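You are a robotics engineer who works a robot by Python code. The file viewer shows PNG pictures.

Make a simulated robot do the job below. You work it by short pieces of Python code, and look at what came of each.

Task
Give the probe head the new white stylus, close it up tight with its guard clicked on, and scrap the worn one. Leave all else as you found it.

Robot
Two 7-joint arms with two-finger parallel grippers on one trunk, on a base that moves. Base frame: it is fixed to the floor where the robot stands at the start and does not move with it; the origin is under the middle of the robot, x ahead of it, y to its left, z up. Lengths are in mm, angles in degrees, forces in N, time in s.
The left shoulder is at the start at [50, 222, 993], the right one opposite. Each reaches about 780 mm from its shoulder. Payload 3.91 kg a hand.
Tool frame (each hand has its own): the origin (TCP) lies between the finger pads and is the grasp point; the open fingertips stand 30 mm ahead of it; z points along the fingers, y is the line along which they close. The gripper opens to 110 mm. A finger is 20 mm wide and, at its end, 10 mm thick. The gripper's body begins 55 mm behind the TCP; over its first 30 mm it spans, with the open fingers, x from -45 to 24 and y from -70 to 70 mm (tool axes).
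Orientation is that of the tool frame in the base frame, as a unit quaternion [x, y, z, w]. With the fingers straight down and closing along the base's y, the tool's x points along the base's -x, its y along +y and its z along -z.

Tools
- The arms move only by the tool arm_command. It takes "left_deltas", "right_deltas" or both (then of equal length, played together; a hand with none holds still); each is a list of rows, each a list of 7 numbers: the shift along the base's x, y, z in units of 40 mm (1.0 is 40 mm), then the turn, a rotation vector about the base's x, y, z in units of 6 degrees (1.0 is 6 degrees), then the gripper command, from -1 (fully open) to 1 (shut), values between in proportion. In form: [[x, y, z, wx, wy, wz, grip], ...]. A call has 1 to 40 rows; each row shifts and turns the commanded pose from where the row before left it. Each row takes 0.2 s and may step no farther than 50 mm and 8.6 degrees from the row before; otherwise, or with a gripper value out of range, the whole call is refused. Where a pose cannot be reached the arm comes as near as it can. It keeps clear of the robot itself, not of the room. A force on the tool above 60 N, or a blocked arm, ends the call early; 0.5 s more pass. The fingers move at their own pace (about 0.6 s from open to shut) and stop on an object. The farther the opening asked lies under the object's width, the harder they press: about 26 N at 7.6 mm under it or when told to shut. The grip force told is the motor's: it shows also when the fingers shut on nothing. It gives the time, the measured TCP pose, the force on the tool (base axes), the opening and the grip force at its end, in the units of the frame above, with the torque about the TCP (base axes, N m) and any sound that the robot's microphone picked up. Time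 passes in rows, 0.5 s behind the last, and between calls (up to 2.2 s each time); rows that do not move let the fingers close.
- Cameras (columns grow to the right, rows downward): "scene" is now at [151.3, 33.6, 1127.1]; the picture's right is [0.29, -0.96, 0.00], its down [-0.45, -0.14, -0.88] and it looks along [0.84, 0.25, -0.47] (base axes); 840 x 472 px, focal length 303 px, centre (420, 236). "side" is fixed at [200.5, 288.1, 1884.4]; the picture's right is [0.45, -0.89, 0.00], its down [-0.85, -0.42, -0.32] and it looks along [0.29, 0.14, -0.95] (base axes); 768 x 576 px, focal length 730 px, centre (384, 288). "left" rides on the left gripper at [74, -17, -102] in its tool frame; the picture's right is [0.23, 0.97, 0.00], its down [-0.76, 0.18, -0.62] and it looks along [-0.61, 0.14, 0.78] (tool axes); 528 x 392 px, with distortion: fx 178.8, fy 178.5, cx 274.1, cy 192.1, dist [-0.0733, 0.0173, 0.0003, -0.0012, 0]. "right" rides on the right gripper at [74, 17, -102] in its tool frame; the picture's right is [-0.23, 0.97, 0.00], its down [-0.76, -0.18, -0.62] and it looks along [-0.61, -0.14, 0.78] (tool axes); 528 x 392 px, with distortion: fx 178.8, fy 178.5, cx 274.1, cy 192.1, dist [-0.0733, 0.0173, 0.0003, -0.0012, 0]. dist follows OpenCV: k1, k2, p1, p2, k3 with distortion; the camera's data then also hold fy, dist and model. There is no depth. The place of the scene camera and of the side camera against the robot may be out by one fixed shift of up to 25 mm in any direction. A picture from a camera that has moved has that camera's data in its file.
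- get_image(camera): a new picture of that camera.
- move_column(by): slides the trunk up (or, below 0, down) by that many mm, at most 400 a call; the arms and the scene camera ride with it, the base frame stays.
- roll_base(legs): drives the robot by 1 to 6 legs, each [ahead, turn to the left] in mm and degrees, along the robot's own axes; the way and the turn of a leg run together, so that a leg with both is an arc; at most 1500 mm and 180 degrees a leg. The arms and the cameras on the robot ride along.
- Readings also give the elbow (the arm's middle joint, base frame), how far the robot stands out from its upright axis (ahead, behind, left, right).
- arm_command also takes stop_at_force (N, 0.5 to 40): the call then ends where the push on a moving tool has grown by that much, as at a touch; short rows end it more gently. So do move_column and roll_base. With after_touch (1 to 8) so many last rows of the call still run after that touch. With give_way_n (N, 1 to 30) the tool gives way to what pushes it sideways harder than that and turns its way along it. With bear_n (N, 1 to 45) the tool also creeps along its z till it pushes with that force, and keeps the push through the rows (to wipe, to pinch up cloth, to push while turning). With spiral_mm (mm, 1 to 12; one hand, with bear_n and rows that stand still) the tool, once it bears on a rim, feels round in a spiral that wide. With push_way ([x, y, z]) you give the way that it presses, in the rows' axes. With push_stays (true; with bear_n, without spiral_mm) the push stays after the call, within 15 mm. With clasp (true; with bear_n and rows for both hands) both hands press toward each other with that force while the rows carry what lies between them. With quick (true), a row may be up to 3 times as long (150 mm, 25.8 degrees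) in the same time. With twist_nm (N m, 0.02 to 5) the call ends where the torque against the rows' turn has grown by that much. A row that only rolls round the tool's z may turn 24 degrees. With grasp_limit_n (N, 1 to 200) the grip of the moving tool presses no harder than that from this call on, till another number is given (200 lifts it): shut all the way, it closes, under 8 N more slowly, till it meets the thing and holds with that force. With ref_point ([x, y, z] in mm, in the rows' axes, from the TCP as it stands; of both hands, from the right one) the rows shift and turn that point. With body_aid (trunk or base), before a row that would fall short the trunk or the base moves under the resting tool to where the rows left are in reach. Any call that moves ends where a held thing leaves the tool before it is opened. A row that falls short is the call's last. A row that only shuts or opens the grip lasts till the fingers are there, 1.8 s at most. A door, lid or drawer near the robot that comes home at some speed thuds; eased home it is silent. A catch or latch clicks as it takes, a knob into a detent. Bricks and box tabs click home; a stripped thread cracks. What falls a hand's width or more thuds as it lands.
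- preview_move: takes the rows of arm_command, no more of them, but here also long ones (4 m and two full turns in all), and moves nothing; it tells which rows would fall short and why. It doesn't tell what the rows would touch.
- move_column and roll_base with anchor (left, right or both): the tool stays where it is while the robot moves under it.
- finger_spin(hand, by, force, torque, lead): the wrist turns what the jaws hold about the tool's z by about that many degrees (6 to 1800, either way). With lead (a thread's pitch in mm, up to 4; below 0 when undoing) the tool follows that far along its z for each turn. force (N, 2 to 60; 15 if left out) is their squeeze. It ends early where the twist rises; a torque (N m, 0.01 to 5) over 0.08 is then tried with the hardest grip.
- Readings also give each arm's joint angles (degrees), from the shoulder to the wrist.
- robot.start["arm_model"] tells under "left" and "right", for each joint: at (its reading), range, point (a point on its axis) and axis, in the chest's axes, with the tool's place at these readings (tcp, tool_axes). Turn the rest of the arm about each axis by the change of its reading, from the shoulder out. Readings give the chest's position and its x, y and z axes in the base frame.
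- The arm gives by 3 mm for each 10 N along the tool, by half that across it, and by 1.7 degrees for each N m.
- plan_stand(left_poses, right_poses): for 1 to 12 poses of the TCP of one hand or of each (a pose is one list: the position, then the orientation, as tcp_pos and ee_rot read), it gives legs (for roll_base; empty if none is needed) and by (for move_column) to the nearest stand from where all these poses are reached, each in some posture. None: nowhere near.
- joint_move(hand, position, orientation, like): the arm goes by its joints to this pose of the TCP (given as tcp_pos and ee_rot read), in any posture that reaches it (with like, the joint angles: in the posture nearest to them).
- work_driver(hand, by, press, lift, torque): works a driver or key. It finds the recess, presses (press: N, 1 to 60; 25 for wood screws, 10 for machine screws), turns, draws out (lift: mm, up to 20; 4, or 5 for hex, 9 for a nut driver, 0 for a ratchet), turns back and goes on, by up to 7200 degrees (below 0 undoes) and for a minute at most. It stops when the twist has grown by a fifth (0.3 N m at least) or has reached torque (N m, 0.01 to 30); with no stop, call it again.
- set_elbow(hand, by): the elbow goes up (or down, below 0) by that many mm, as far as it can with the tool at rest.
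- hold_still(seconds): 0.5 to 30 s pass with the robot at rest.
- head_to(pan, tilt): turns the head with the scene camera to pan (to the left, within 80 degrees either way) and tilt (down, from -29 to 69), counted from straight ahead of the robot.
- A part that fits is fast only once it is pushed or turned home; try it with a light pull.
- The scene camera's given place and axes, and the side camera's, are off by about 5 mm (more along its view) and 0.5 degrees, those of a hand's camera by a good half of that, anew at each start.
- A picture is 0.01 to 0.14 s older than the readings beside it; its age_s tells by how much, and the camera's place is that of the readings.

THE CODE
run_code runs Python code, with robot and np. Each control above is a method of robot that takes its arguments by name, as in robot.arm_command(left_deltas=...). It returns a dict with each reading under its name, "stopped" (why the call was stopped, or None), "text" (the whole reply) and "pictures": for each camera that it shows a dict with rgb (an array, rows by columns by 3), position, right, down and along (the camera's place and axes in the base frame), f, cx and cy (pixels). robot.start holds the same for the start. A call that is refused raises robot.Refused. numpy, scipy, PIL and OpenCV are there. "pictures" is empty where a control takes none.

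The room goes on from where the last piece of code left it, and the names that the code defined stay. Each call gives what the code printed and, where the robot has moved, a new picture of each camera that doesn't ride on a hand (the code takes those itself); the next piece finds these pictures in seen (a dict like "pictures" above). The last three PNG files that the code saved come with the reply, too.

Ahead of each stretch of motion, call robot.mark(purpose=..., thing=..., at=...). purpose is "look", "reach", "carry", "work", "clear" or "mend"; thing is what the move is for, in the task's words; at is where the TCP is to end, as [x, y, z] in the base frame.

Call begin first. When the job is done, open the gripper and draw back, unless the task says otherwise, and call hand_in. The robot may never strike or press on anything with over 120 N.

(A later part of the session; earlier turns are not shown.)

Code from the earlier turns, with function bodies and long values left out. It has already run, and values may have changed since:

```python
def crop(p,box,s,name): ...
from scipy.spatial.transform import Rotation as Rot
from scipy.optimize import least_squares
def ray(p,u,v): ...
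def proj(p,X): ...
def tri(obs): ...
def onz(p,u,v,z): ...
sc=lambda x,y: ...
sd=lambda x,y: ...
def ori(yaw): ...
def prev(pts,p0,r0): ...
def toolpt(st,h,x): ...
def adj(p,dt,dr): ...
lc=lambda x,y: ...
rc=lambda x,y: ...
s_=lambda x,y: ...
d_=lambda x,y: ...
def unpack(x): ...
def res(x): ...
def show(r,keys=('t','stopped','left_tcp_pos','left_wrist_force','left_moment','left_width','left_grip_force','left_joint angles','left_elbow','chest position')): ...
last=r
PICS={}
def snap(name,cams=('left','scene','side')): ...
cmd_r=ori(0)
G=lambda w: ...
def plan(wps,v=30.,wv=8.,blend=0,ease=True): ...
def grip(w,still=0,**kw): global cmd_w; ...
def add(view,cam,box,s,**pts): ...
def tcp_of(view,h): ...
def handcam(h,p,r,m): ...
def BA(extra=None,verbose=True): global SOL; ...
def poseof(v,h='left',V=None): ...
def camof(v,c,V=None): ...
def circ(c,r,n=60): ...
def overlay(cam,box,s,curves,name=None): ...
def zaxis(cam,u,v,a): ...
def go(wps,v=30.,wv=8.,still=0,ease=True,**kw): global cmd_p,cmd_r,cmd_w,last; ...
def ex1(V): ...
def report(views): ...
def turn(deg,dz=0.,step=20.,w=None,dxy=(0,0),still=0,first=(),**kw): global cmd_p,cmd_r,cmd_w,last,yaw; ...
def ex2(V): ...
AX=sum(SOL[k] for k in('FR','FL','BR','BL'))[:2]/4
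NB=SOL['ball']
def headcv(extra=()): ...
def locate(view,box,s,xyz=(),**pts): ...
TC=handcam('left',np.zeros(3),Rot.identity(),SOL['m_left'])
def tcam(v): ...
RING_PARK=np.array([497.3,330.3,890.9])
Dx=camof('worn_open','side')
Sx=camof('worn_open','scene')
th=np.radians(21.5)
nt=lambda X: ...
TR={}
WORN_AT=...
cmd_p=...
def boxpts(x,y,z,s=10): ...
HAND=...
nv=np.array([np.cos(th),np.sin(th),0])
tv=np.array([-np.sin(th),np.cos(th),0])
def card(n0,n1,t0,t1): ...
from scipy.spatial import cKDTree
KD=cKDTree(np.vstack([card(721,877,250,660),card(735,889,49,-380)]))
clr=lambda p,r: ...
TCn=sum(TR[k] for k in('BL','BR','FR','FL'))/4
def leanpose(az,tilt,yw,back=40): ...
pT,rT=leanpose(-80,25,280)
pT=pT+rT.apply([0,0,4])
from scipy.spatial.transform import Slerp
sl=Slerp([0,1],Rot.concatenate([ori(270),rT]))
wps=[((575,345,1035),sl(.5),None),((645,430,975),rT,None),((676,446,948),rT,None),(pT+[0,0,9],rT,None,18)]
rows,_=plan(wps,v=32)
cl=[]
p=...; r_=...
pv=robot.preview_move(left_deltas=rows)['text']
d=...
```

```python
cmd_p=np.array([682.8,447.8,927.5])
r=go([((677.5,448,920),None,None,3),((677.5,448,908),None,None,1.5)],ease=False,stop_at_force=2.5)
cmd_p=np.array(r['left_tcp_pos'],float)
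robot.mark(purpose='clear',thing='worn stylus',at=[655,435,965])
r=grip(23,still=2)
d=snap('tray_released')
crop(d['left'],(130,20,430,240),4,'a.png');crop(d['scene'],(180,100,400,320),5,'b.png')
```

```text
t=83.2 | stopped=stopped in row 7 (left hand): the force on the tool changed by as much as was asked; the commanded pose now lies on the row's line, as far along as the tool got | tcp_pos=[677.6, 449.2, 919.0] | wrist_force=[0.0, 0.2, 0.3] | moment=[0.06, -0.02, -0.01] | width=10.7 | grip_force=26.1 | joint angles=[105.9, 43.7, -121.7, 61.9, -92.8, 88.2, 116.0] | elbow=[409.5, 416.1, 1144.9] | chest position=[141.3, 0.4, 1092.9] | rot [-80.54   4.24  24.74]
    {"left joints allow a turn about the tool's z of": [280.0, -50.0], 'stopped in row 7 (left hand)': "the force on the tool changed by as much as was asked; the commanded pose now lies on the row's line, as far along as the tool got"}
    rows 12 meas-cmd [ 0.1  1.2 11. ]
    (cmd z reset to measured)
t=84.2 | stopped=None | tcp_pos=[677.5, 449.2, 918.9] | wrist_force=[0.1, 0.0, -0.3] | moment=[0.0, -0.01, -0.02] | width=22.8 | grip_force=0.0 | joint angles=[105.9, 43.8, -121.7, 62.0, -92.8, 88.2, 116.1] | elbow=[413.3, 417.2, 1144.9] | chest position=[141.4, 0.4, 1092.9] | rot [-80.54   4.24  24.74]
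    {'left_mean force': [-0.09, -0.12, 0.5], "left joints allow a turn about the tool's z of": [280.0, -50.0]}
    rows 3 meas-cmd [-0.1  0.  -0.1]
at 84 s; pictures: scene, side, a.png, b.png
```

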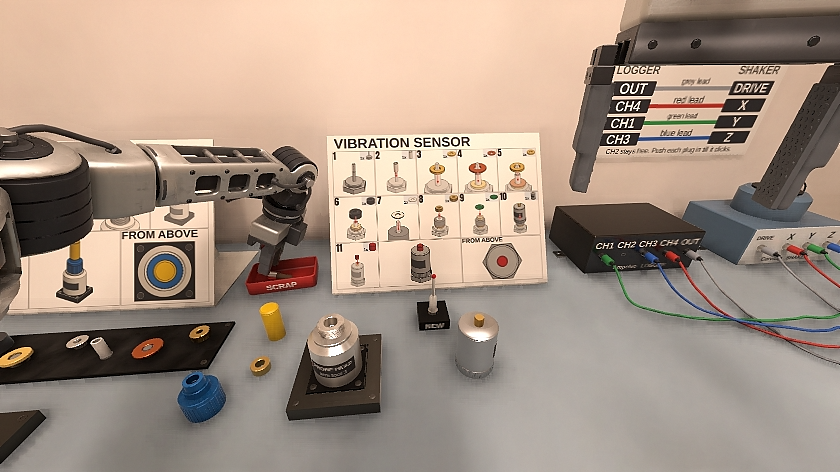

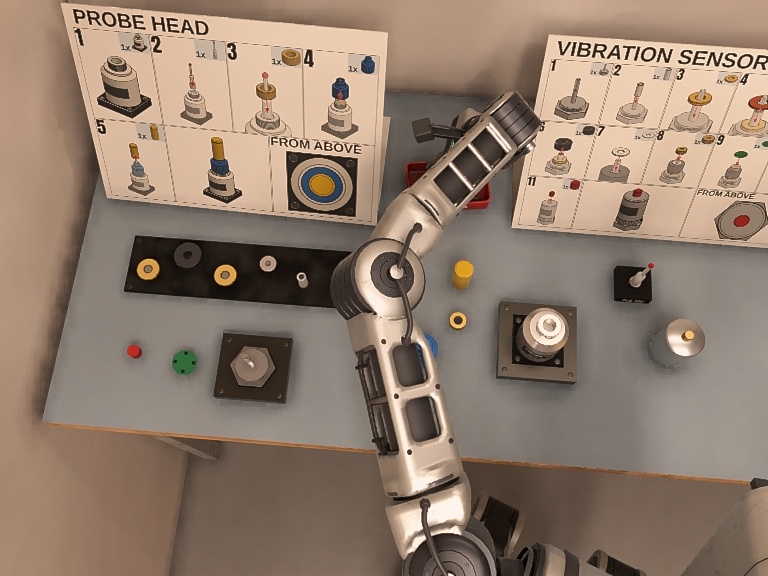

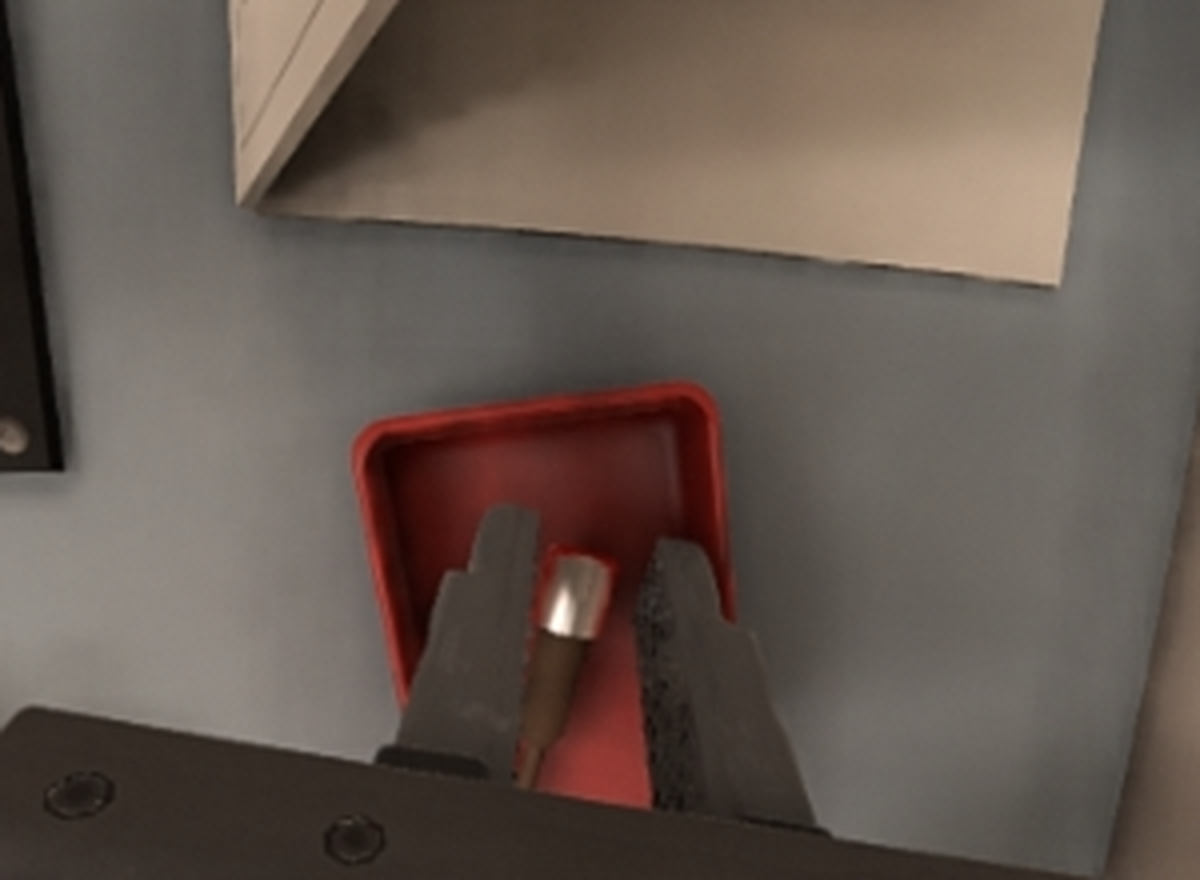

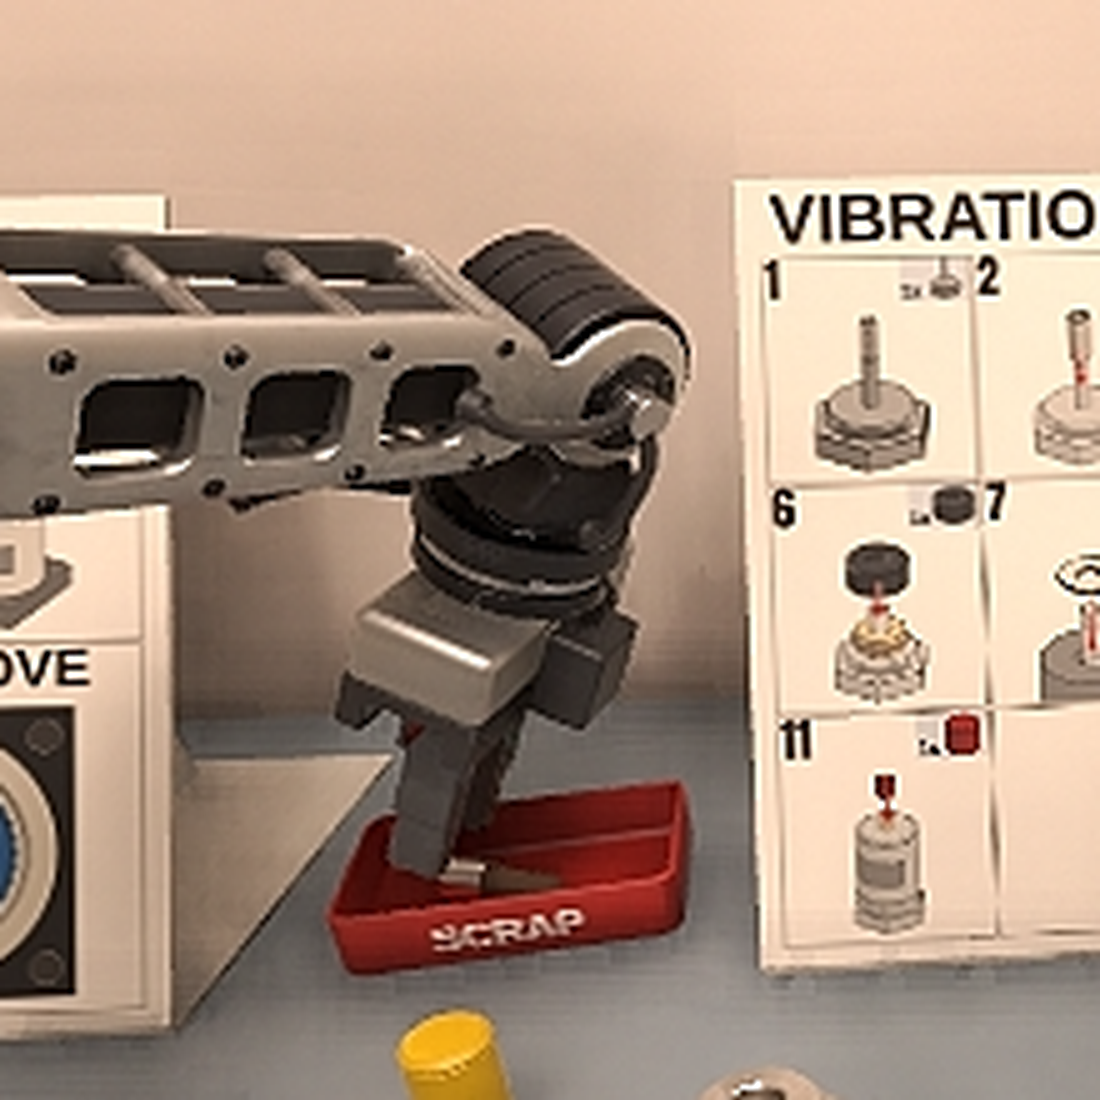

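```python
def check(wps,v=32):
    rows,_=plan(wps,v=v);p=cmd_p.copy();r_=cmd_r;cl=[]
    for w in rows:
        p=p+np.array(w[:3])*40;r_=Rot.from_rotvec(np.array(w[3:6])*6,degrees=True)*r_;cl.append(clr(p,r_))
    pv=robot.preview_move(left_deltas=rows)['text'];print(np.array(cl).round(),pv);return min(cl)>18 and 'would fall short' not in pv
robot.mark(purpose='reach',thing='new white stylus',at=[*NB[:2],920])
cmd_r=Rot.from_quat(last['left_ee_rot'])
wps=[((671,446,950),None,24),((622,405,1000),sl(.7),28),((610,270,1015),ori(270),32),((652,145,1003),None,32),((*NB[:2],986),None,32),((*NB[:2],921),None,32,22)]
if check(wps):
    r=go(wps,v=32,still=1)
    d=snap('new_open')
    overlay(camof('new_open','left'),(200,60,350,220),7,[circ([*NB[:2],z],r,30) for z,r in[(NB[2]-42,6),(880,8),(NB[2],4)]],'a.png');crop(d['scene'],(370,200,510,350),7,'b.png');crop(d['side'],(390,140,510,230),8,'c.png')
```

```text
[30. 28. 40. 53. 58. 69. 76. 87. 91. 91. 91. 91. 87. 77. 66. 55. 49.] every row is in reach
t=88.1 | stopped=None | tcp_pos=[660.4, 123.1, 918.8] | wrist_force=[-0.7, 0.6, 0.4] | moment=[0.02, 0.0, 0.01] | width=31.6 | grip_force=0.1 | joint angles=[104.4, 24.3, -109.9, 78.0, -74.2, 79.6, 139.6] | elbow=[461.4, 325.7, 1154.1] | chest position=[141.4, 0.4, 1092.6] | rot [-90.24  -0.08   0.08]
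    {"left joints allow a turn about the tool's z of": [310.0, -30.0]}
    rows 18 meas-cmd [-0.36  1.01 -2.2 ]
at 88 s; pictures: scene, side, a.png, b.png, c.png
```

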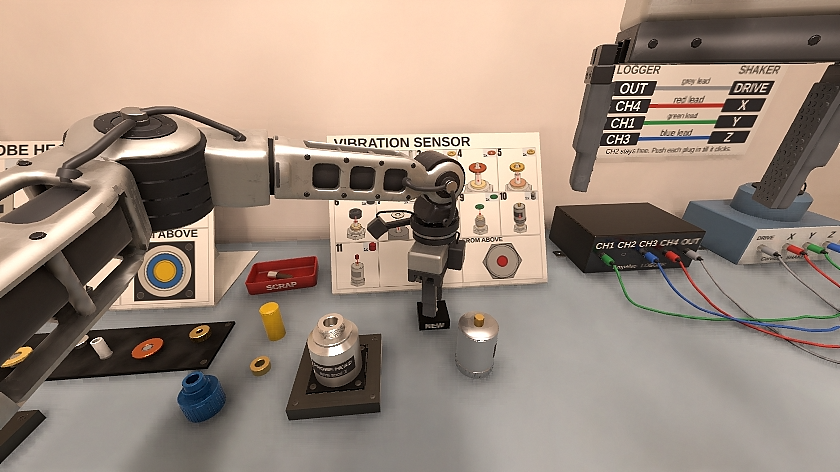

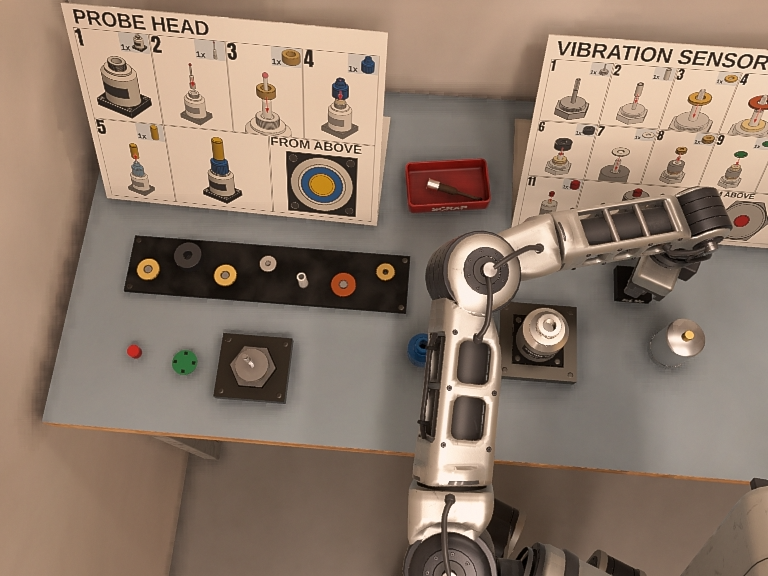

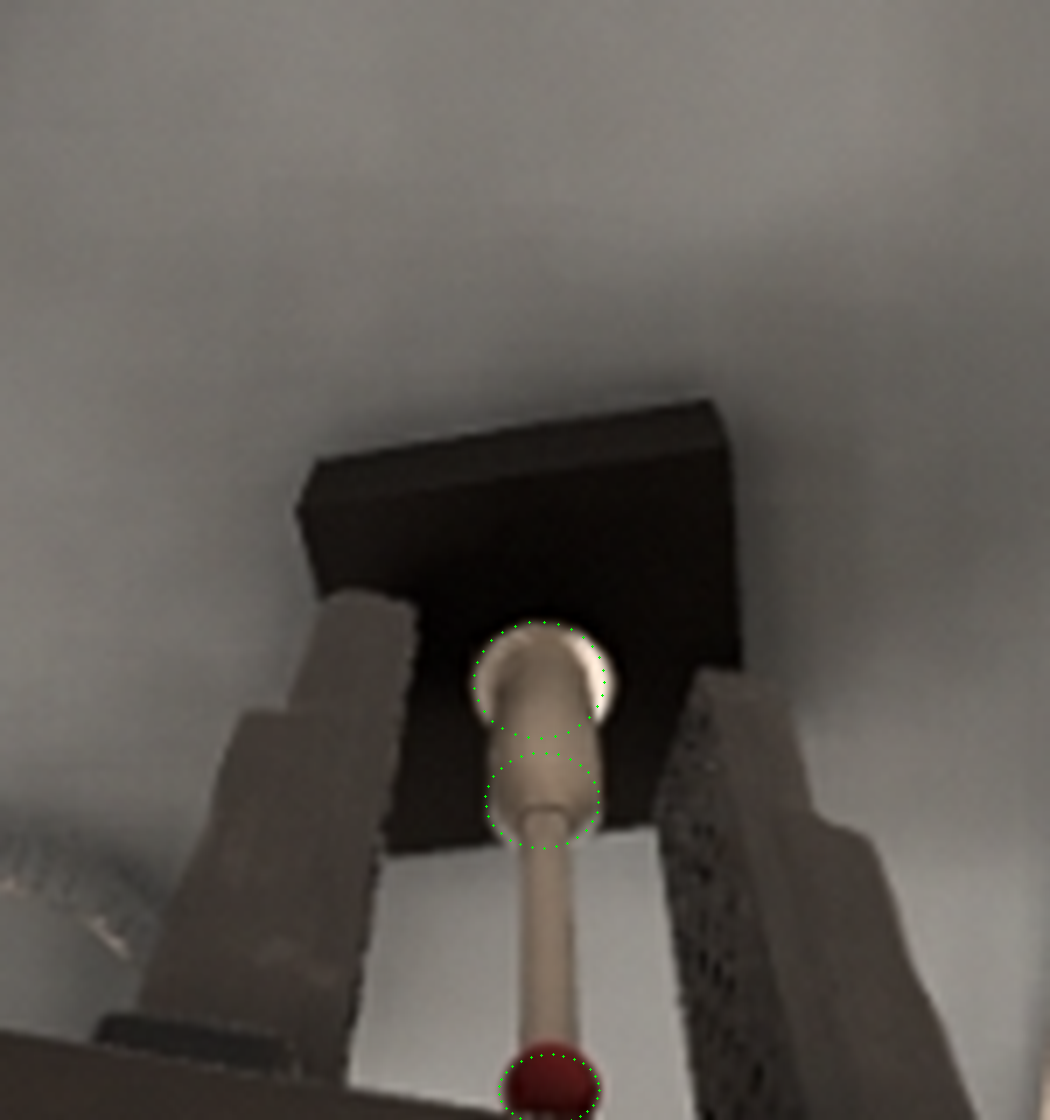

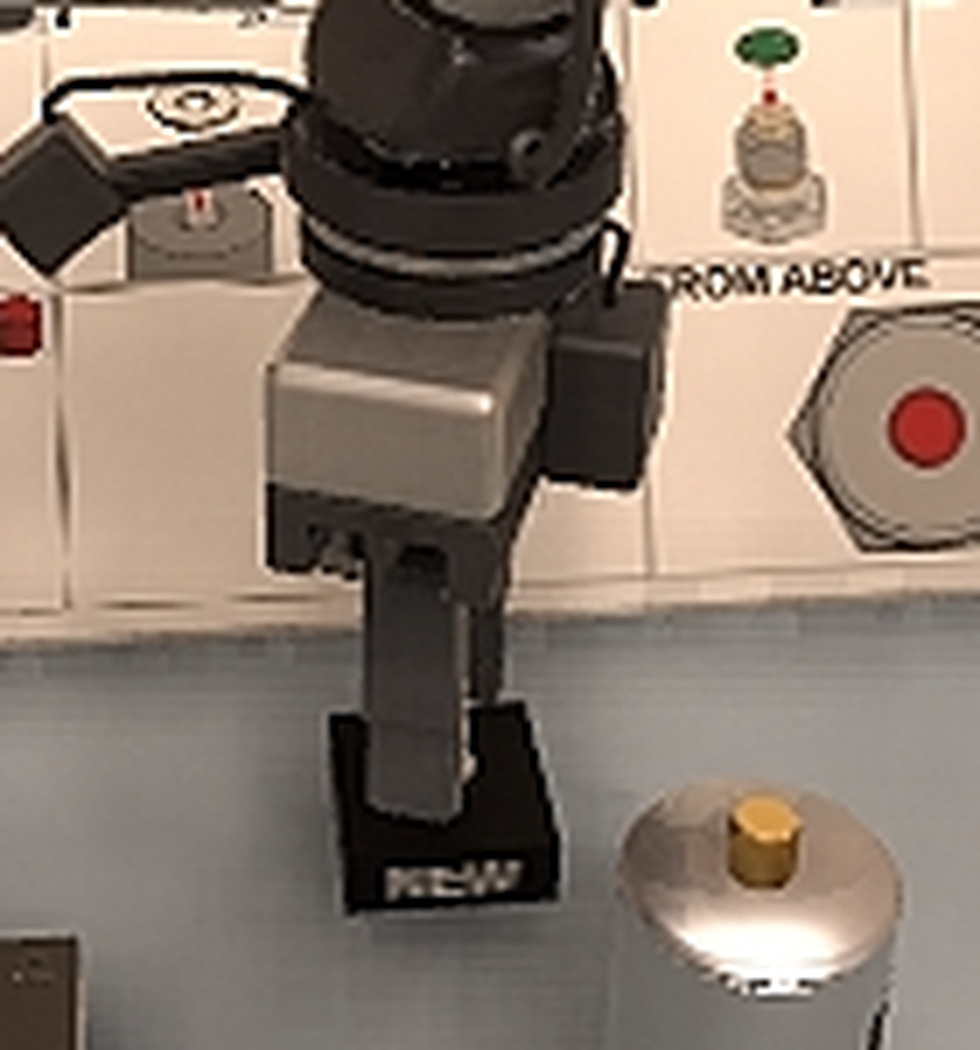

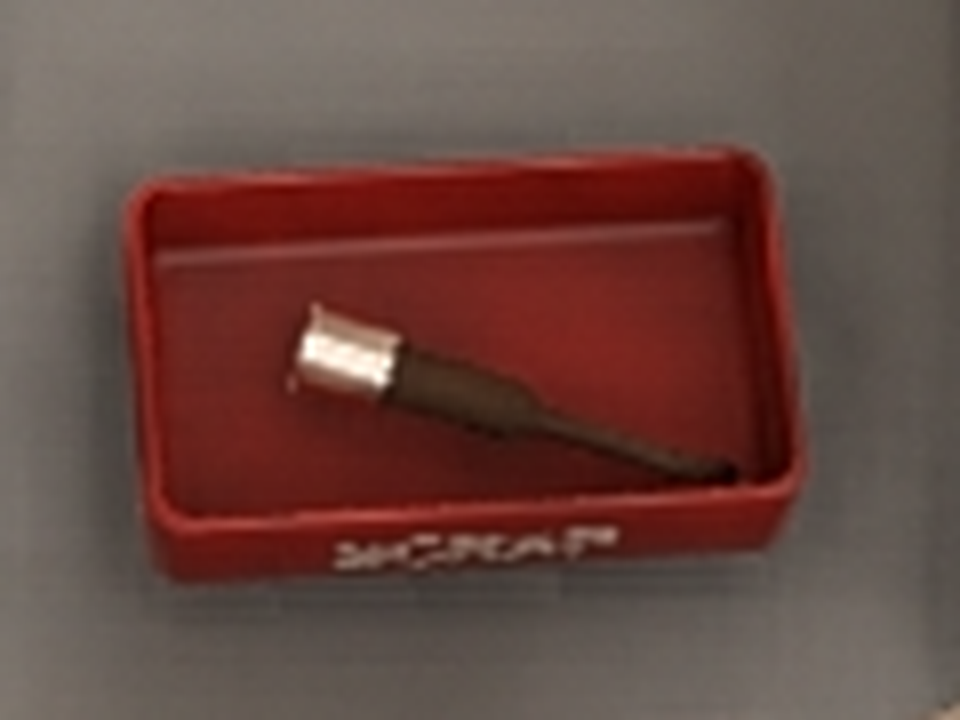

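```python
cmd_p=np.array([660.1,123.0,919.0])
r=go([((660.6,122.1,920.2),None,0)],still=3)
snap('new_held')
robot.mark(purpose='carry',thing='new white stylus',at=[*AX,1000])
if 9<r['left_width']<13:
    r=go([((660.6,122.1,945),None,None,8),((655,126,1000),None,None,26),((610,155,1036),None,None),((535,203,1038),None,None),((*AX,1034),None,None,18),((*AX,1024),None,None,10)],v=30,still=1)
d=snap('new_over')
crop(PICS['new_held']['left'],(200,60,350,220),7,'a.png')
overlay(camof('new_over','left'),(200,60,350,220),7,headcv([(961.5,8.5)]),'b.png');crop(d['scene'],(290,265,370,365),10,'c.png')
```

```text
t=88.9 | stopped=None | tcp_pos=[661.9, 121.6, 918.8] | wrist_force=[-0.4, 0.6, 0.2] | moment=[0.05, 0.0, 0.0] | width=10.8 | grip_force=26.5 | joint angles=[104.4, 24.0, -109.8, 77.5, -74.1, 79.9, 139.5] | elbow=[464.9, 325.5, 1153.3] | chest position=[141.4, 0.4, 1092.6] | rot [-90.24  -0.     0.16]
    {'left_mean force': [0.07, 0.58, 0.12], "left joints allow a turn about the tool's z of": [310.0, -30.0]}
    rows 4 meas-cmd [ 1.3 -0.5 -1.4]
t=92.2 | stopped=None | tcp_pos=[518.3, 214.3, 1024.7] | wrist_force=[-0.7, 0.8, -0.9] | moment=[0.02, -0.01, 0.0] | width=10.8 | grip_force=25.3 | joint angles=[123.4, 54.0, -105.9, 114.8, -67.6, 92.6, 148.4] | elbow=[351.9, 452.7, 1193.2] | chest position=[141.4, 0.4, 1093.6] | rot [-90.32   0.16  -0.16]
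    {"left joints allow a turn about the tool's z of": [320.0, -20.0]}
    rows 15 meas-cmd [ 1.48 -1.03  0.7 ]
at 92 s; pictures: scene, side, a.png, b.png, c.png
```

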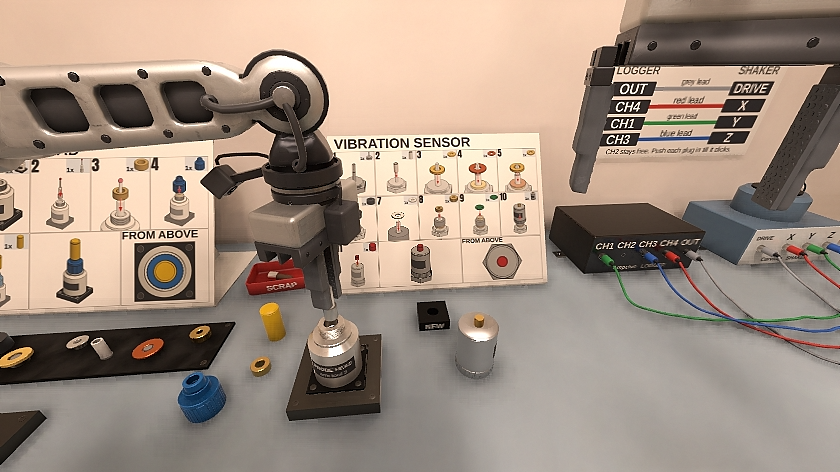

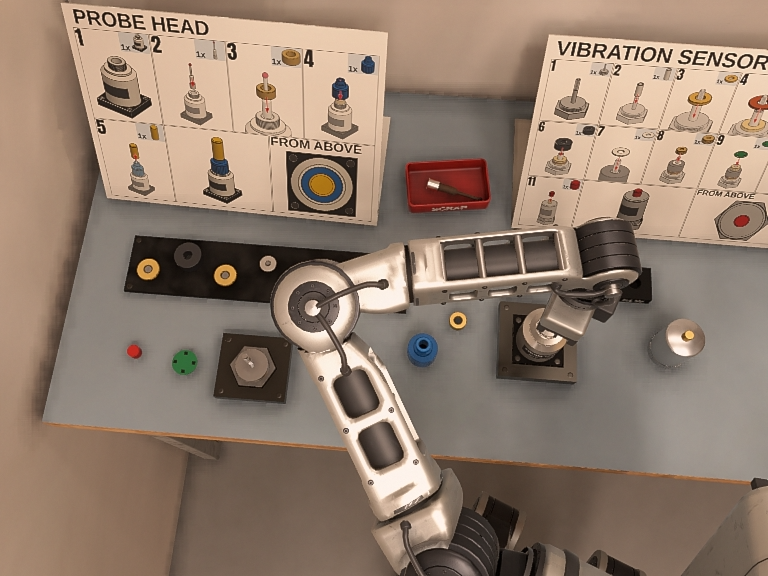

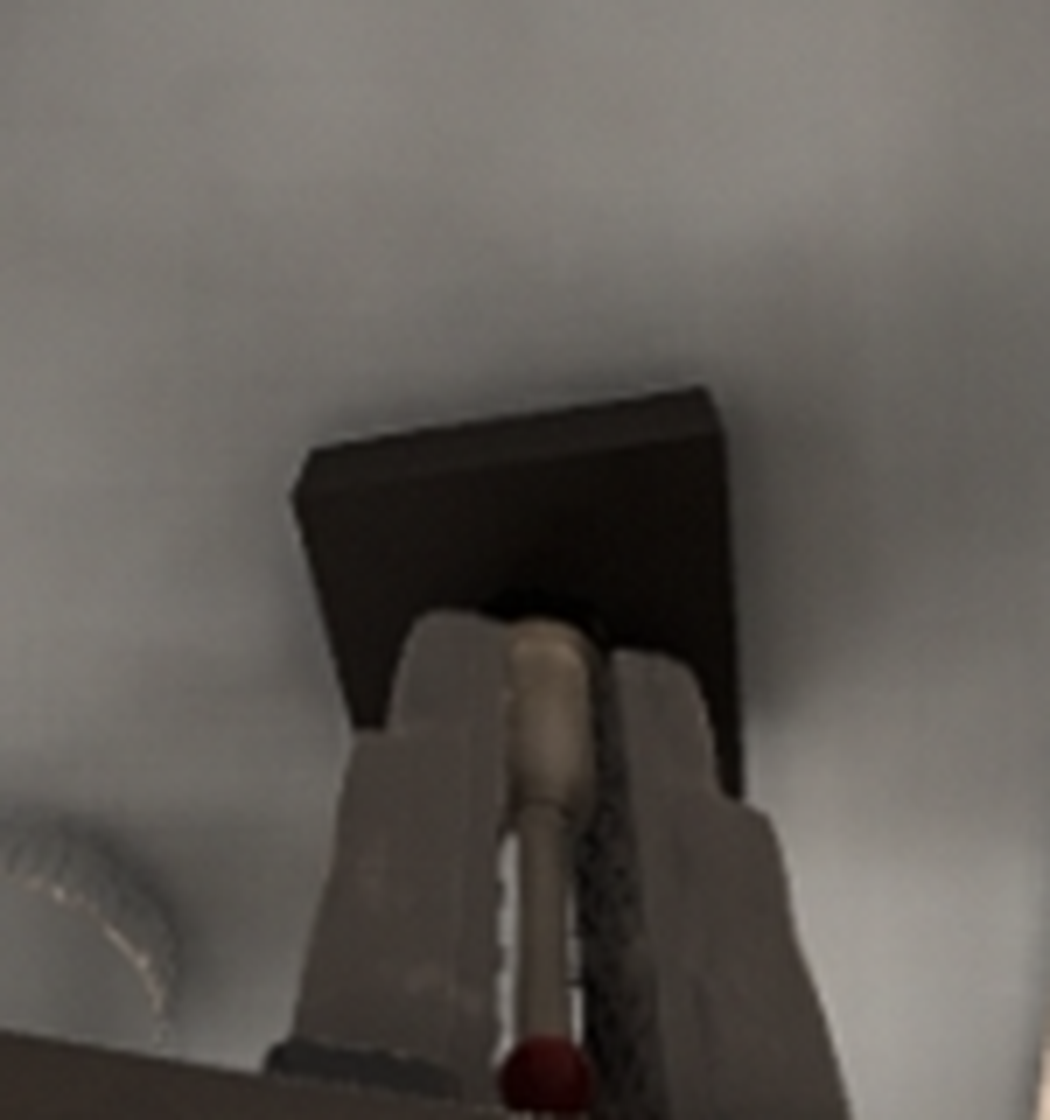

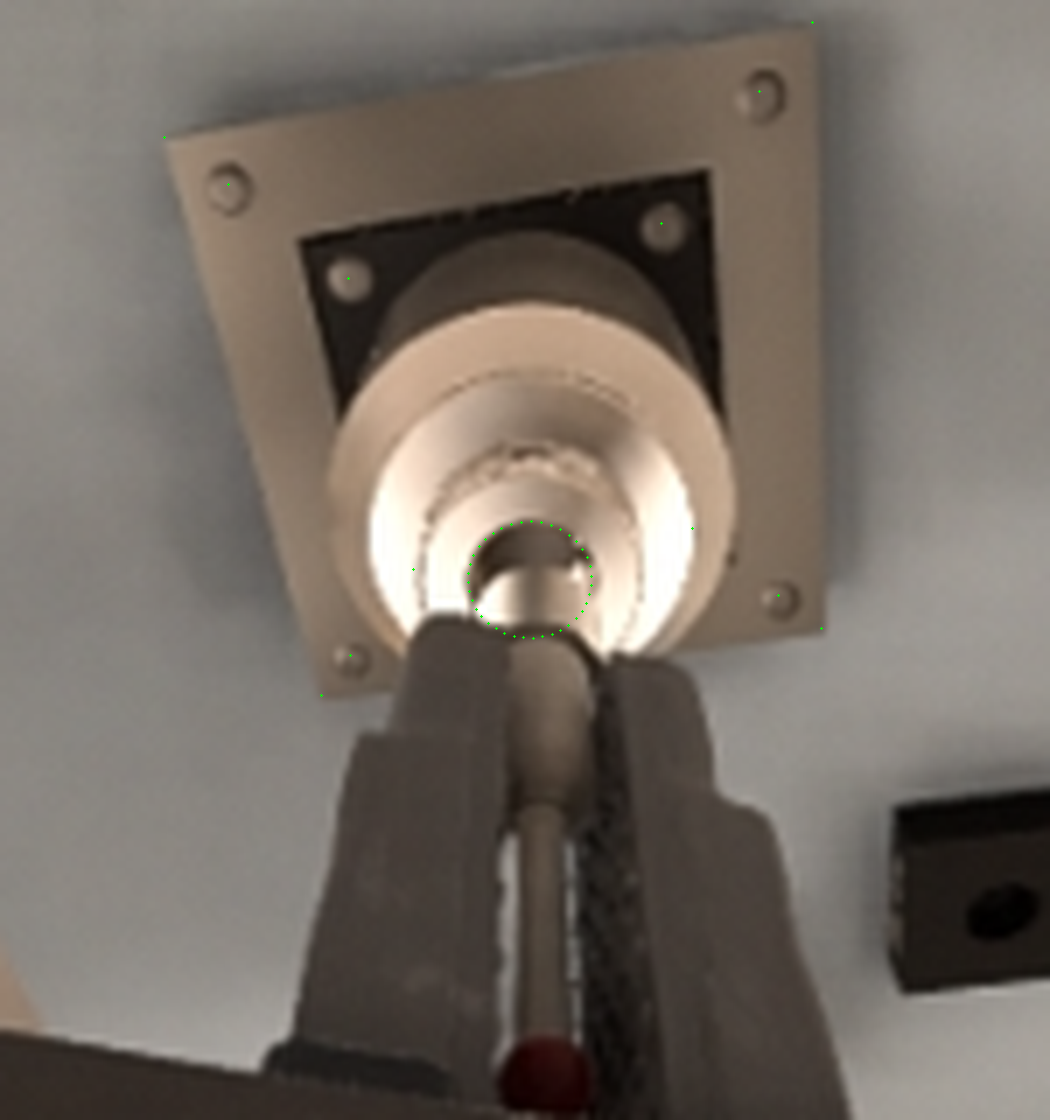

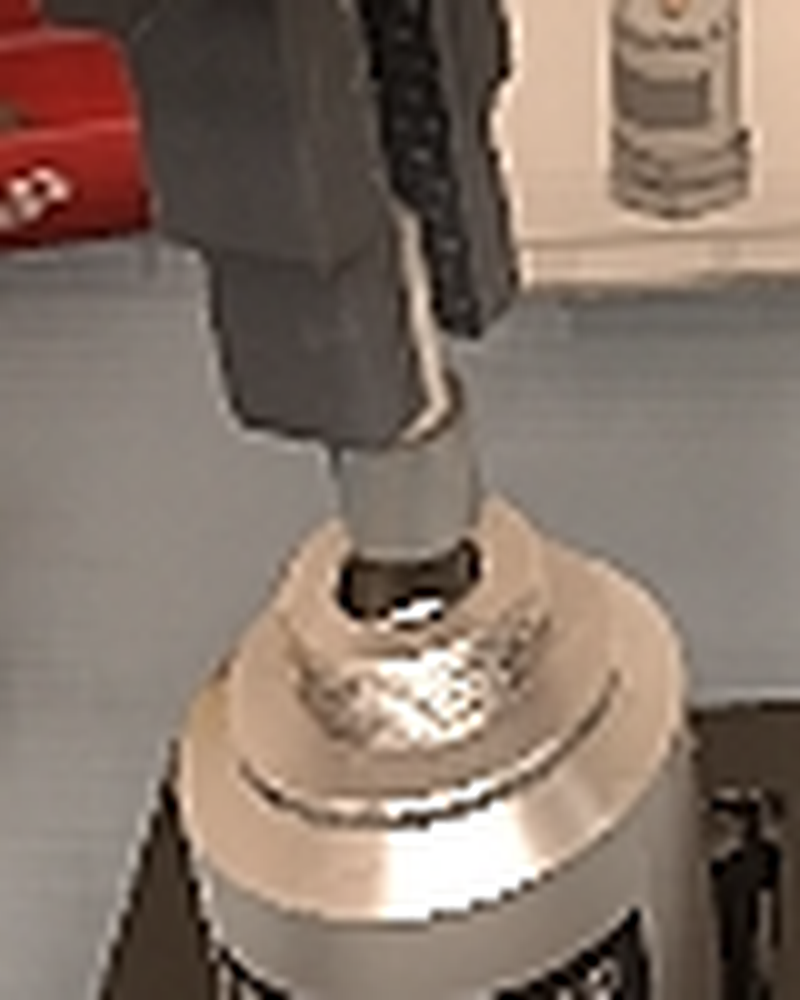

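```python
cmd_p=locate('new_over',(200,60),7,FL=(165,143),BL=(815,28),BR=(825,631),FR=(323,699),sFL=(229,188),sBL=(762,96),sBR=(781,600),bFL=(349,280),bBL=(663,227),sFR=(351,660))
def inhand(obs):
    def f(e): return np.concatenate([(proj(TC,np.array(X)+e)-(np.array(u)/7+[200,60])) for X,u in obs])
    return least_squares(f,np.zeros(3)).x
cd=TC['position'][:2]/np.linalg.norm(TC['position'][:2])
w_=inhand([((0,0,-28.7),(548,1060)),((*(8*cd),55),(542,549)),((*(8*cd),39),(544,608))]);n_=inhand([((0,0,-28.7),(545,1079)),((*(8*cd),55),(540,566)),((*(8*cd),39),(542,622))])
print(w_,n_,ori(270).apply(n_-w_))
tgt=WORN_AT[:2]-0.9*ori(270).apply(n_-w_)[:2];print(tgt)
r=go([((*tgt,1021),ori(270),None,2),((*tgt,1004),None,None,3),((*tgt,995),None,None,1.5)],ease=False,stop_at_force=5)
d=snap('new_in')
overlay(camof('new_in','left'),(200,60,350,220),7,headcv([(961.5,8.5),(1029,4)]),'b.png');crop(d['scene'],(290,265,370,365),10,'c.png')
```

```text
new_over located [ 517.9   214.71 1024.06] cost 3.2 off axis [ 1.09 -0.62]
[ 1.11  0.12 -0.06] [-0.86  0.35 -0.23] [ 0.23 -1.97  0.17]
[516.27 216.39]
t=95.6 | stopped=stopped in row 14 (left hand): the force on the tool changed by as much as was asked; the commanded pose now lies on the row's line, as far along as the tool got | tcp_pos=[516.5, 216.9, 1000.2] | wrist_force=[0.0, 0.5, 1.0] | moment=[0.02, 0.01, 0.0] | width=10.8 | grip_force=25.9 | joint angles=[120.7, 55.2, -107.2, 117.2, -70.8, 89.8, 149.0] | elbow=[355.4, 455.0, 1182.6] | chest position=[141.4, 0.4, 1093.5] | rot [-90.32   0.16  -0.16]
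    {"left joints allow a turn about the tool's z of": [320.0, -20.0], 'stopped in row 14 (left hand)': "the force on the tool changed by as much as was asked; the commanded pose now lies on the row's line, as far along as the tool got"}
    rows 14 meas-cmd [0.23 0.51 5.2 ]
    (cmd z reset to measured)
at 96 s; pictures: scene, side, b.png, c.png
```

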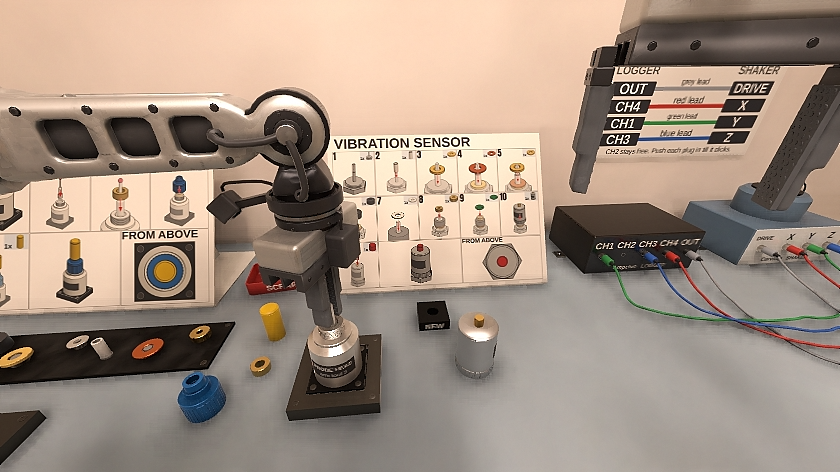

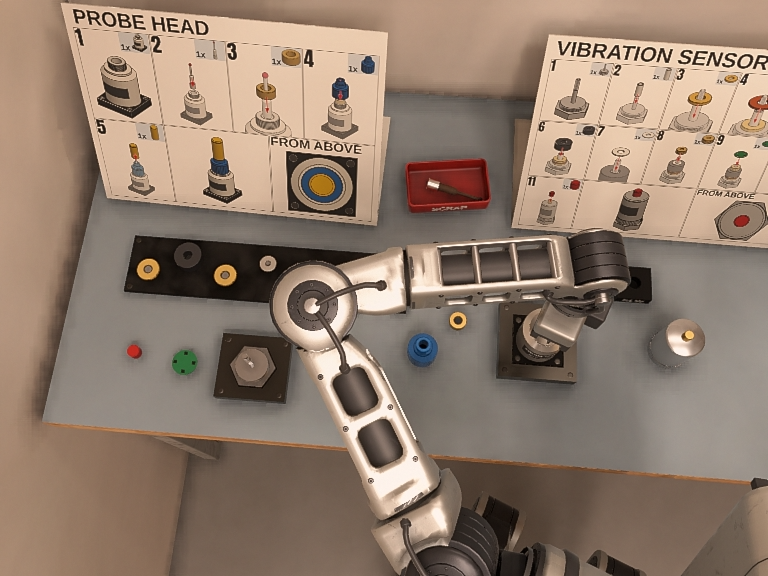

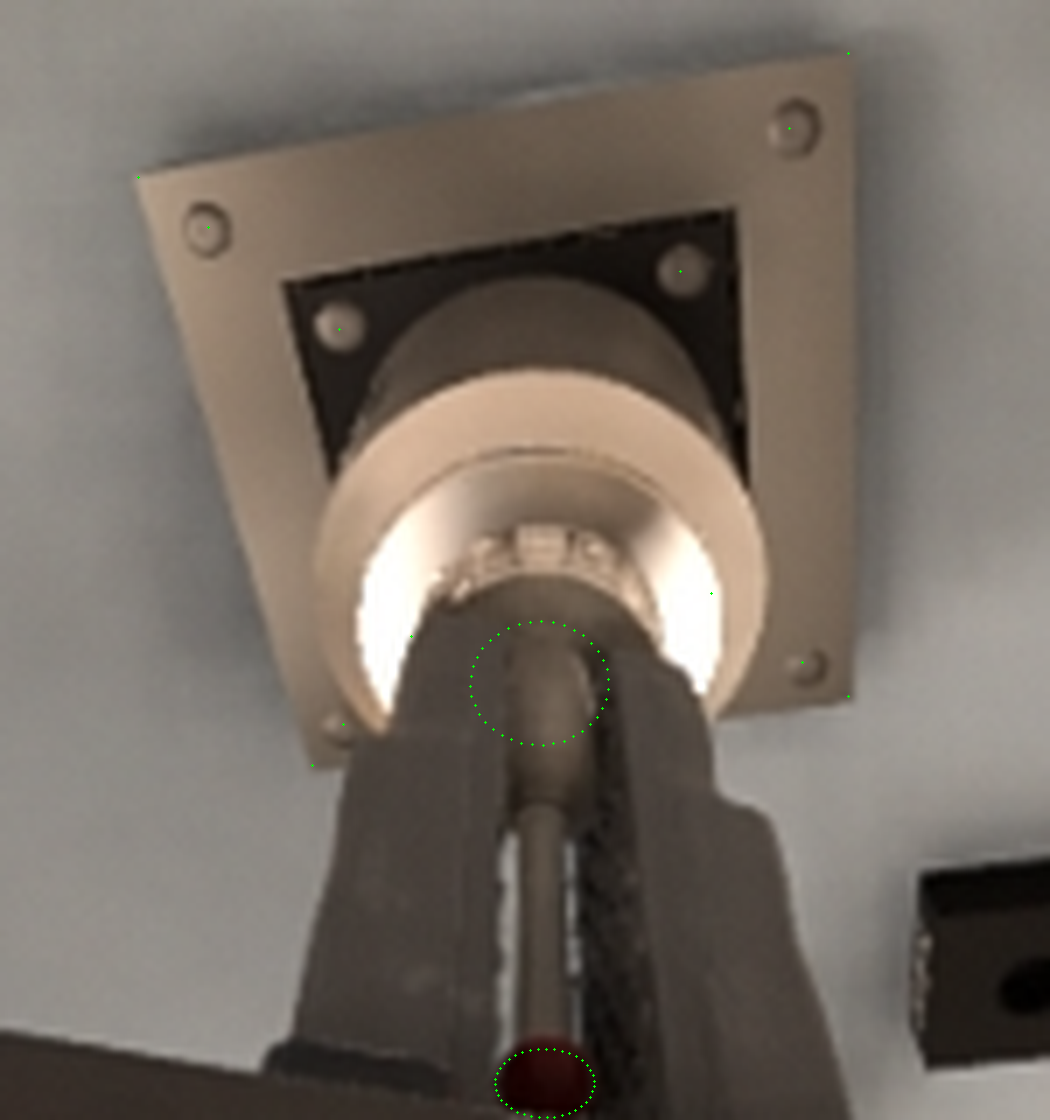

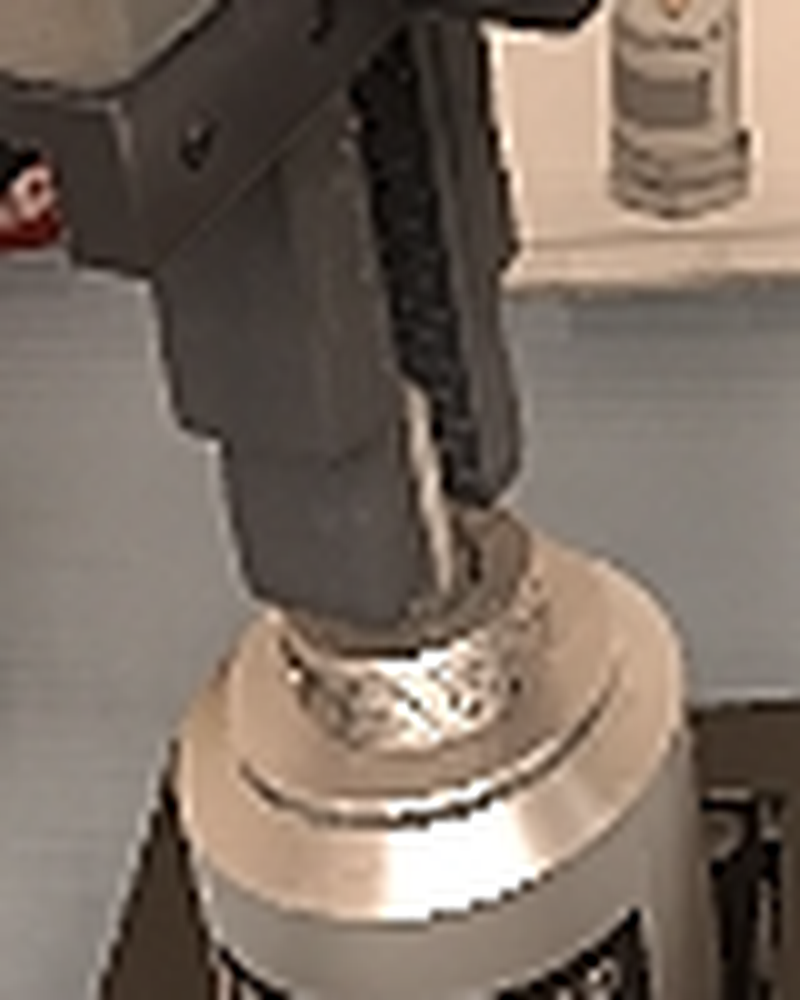

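```python
cmd_p=np.array([516.4,216.7,1000.2])
robot.mark(purpose='clear',thing='new white stylus',at=[516.4,216.7,1070])
grip(30);snap('new_released')
robot.mark(purpose='reach',thing='brass ring',at=list(RING_PARK))
r=go([((516.4,216.7,1052),None,32,24),((516,224,1073),None,34),((510,258,1073),None,38),((501,310,1035),None,40),((*RING_PARK[:2],965),None,40),((*RING_PARK[:2],896),None,40,24)],v=32,still=1)
d=snap('ring2_open')
cv=[circ([0,0.4,z],r,40) for z,r in[(19.5,12),(19.5,6.5)]]
overlay(tcam('ring_released'),(230,120,330,220),10,cv,'a.png');overlay(tcam('ring2_open'),(230,120,330,220),10,cv,'b.png');crop(d['scene'],(290,265,370,365),10,'c.png')
```

```text
t=96.2 | stopped=None | tcp_pos=[516.4, 216.9, 1000.1] | wrist_force=[-0.5, -0.5, -0.5] | moment=[-0.01, -0.01, 0.03] | width=29.5 | grip_force=0.1 | joint angles=[120.7, 55.2, -107.2, 117.2, -70.8, 89.8, 149.0] | elbow=[355.4, 455.0, 1182.6] | chest position=[141.4, 0.4, 1093.6] | rot [-90.32   0.16  -0.16]
    {'left_mean force': [0.0, 0.03, -0.01], "left joints allow a turn about the tool's z of": [320.0, -20.0]}
    rows 1 meas-cmd [ 0.   0.2 -0.1]
t=99.2 | stopped=None | tcp_pos=[496.9, 332.3, 893.0] | wrist_force=[-0.9, -0.4, 0.3] | moment=[0.02, 0.01, 0.0] | width=41.0 | grip_force=0.0 | joint angles=[111.0, 77.6, -115.0, 120.6, -88.3, 83.9, 131.7] | elbow=[269.1, 507.5, 1114.1] | chest position=[141.4, 0.4, 1093.0] | rot [-90.32   0.16  -0.16]
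    {"left joints allow a turn about the tool's z of": [300.0, -40.0]}
    rows 14 meas-cmd [-0.4  2.  -3. ]
at 99 s; pictures: scene, side, a.png, b.png, c.png
```

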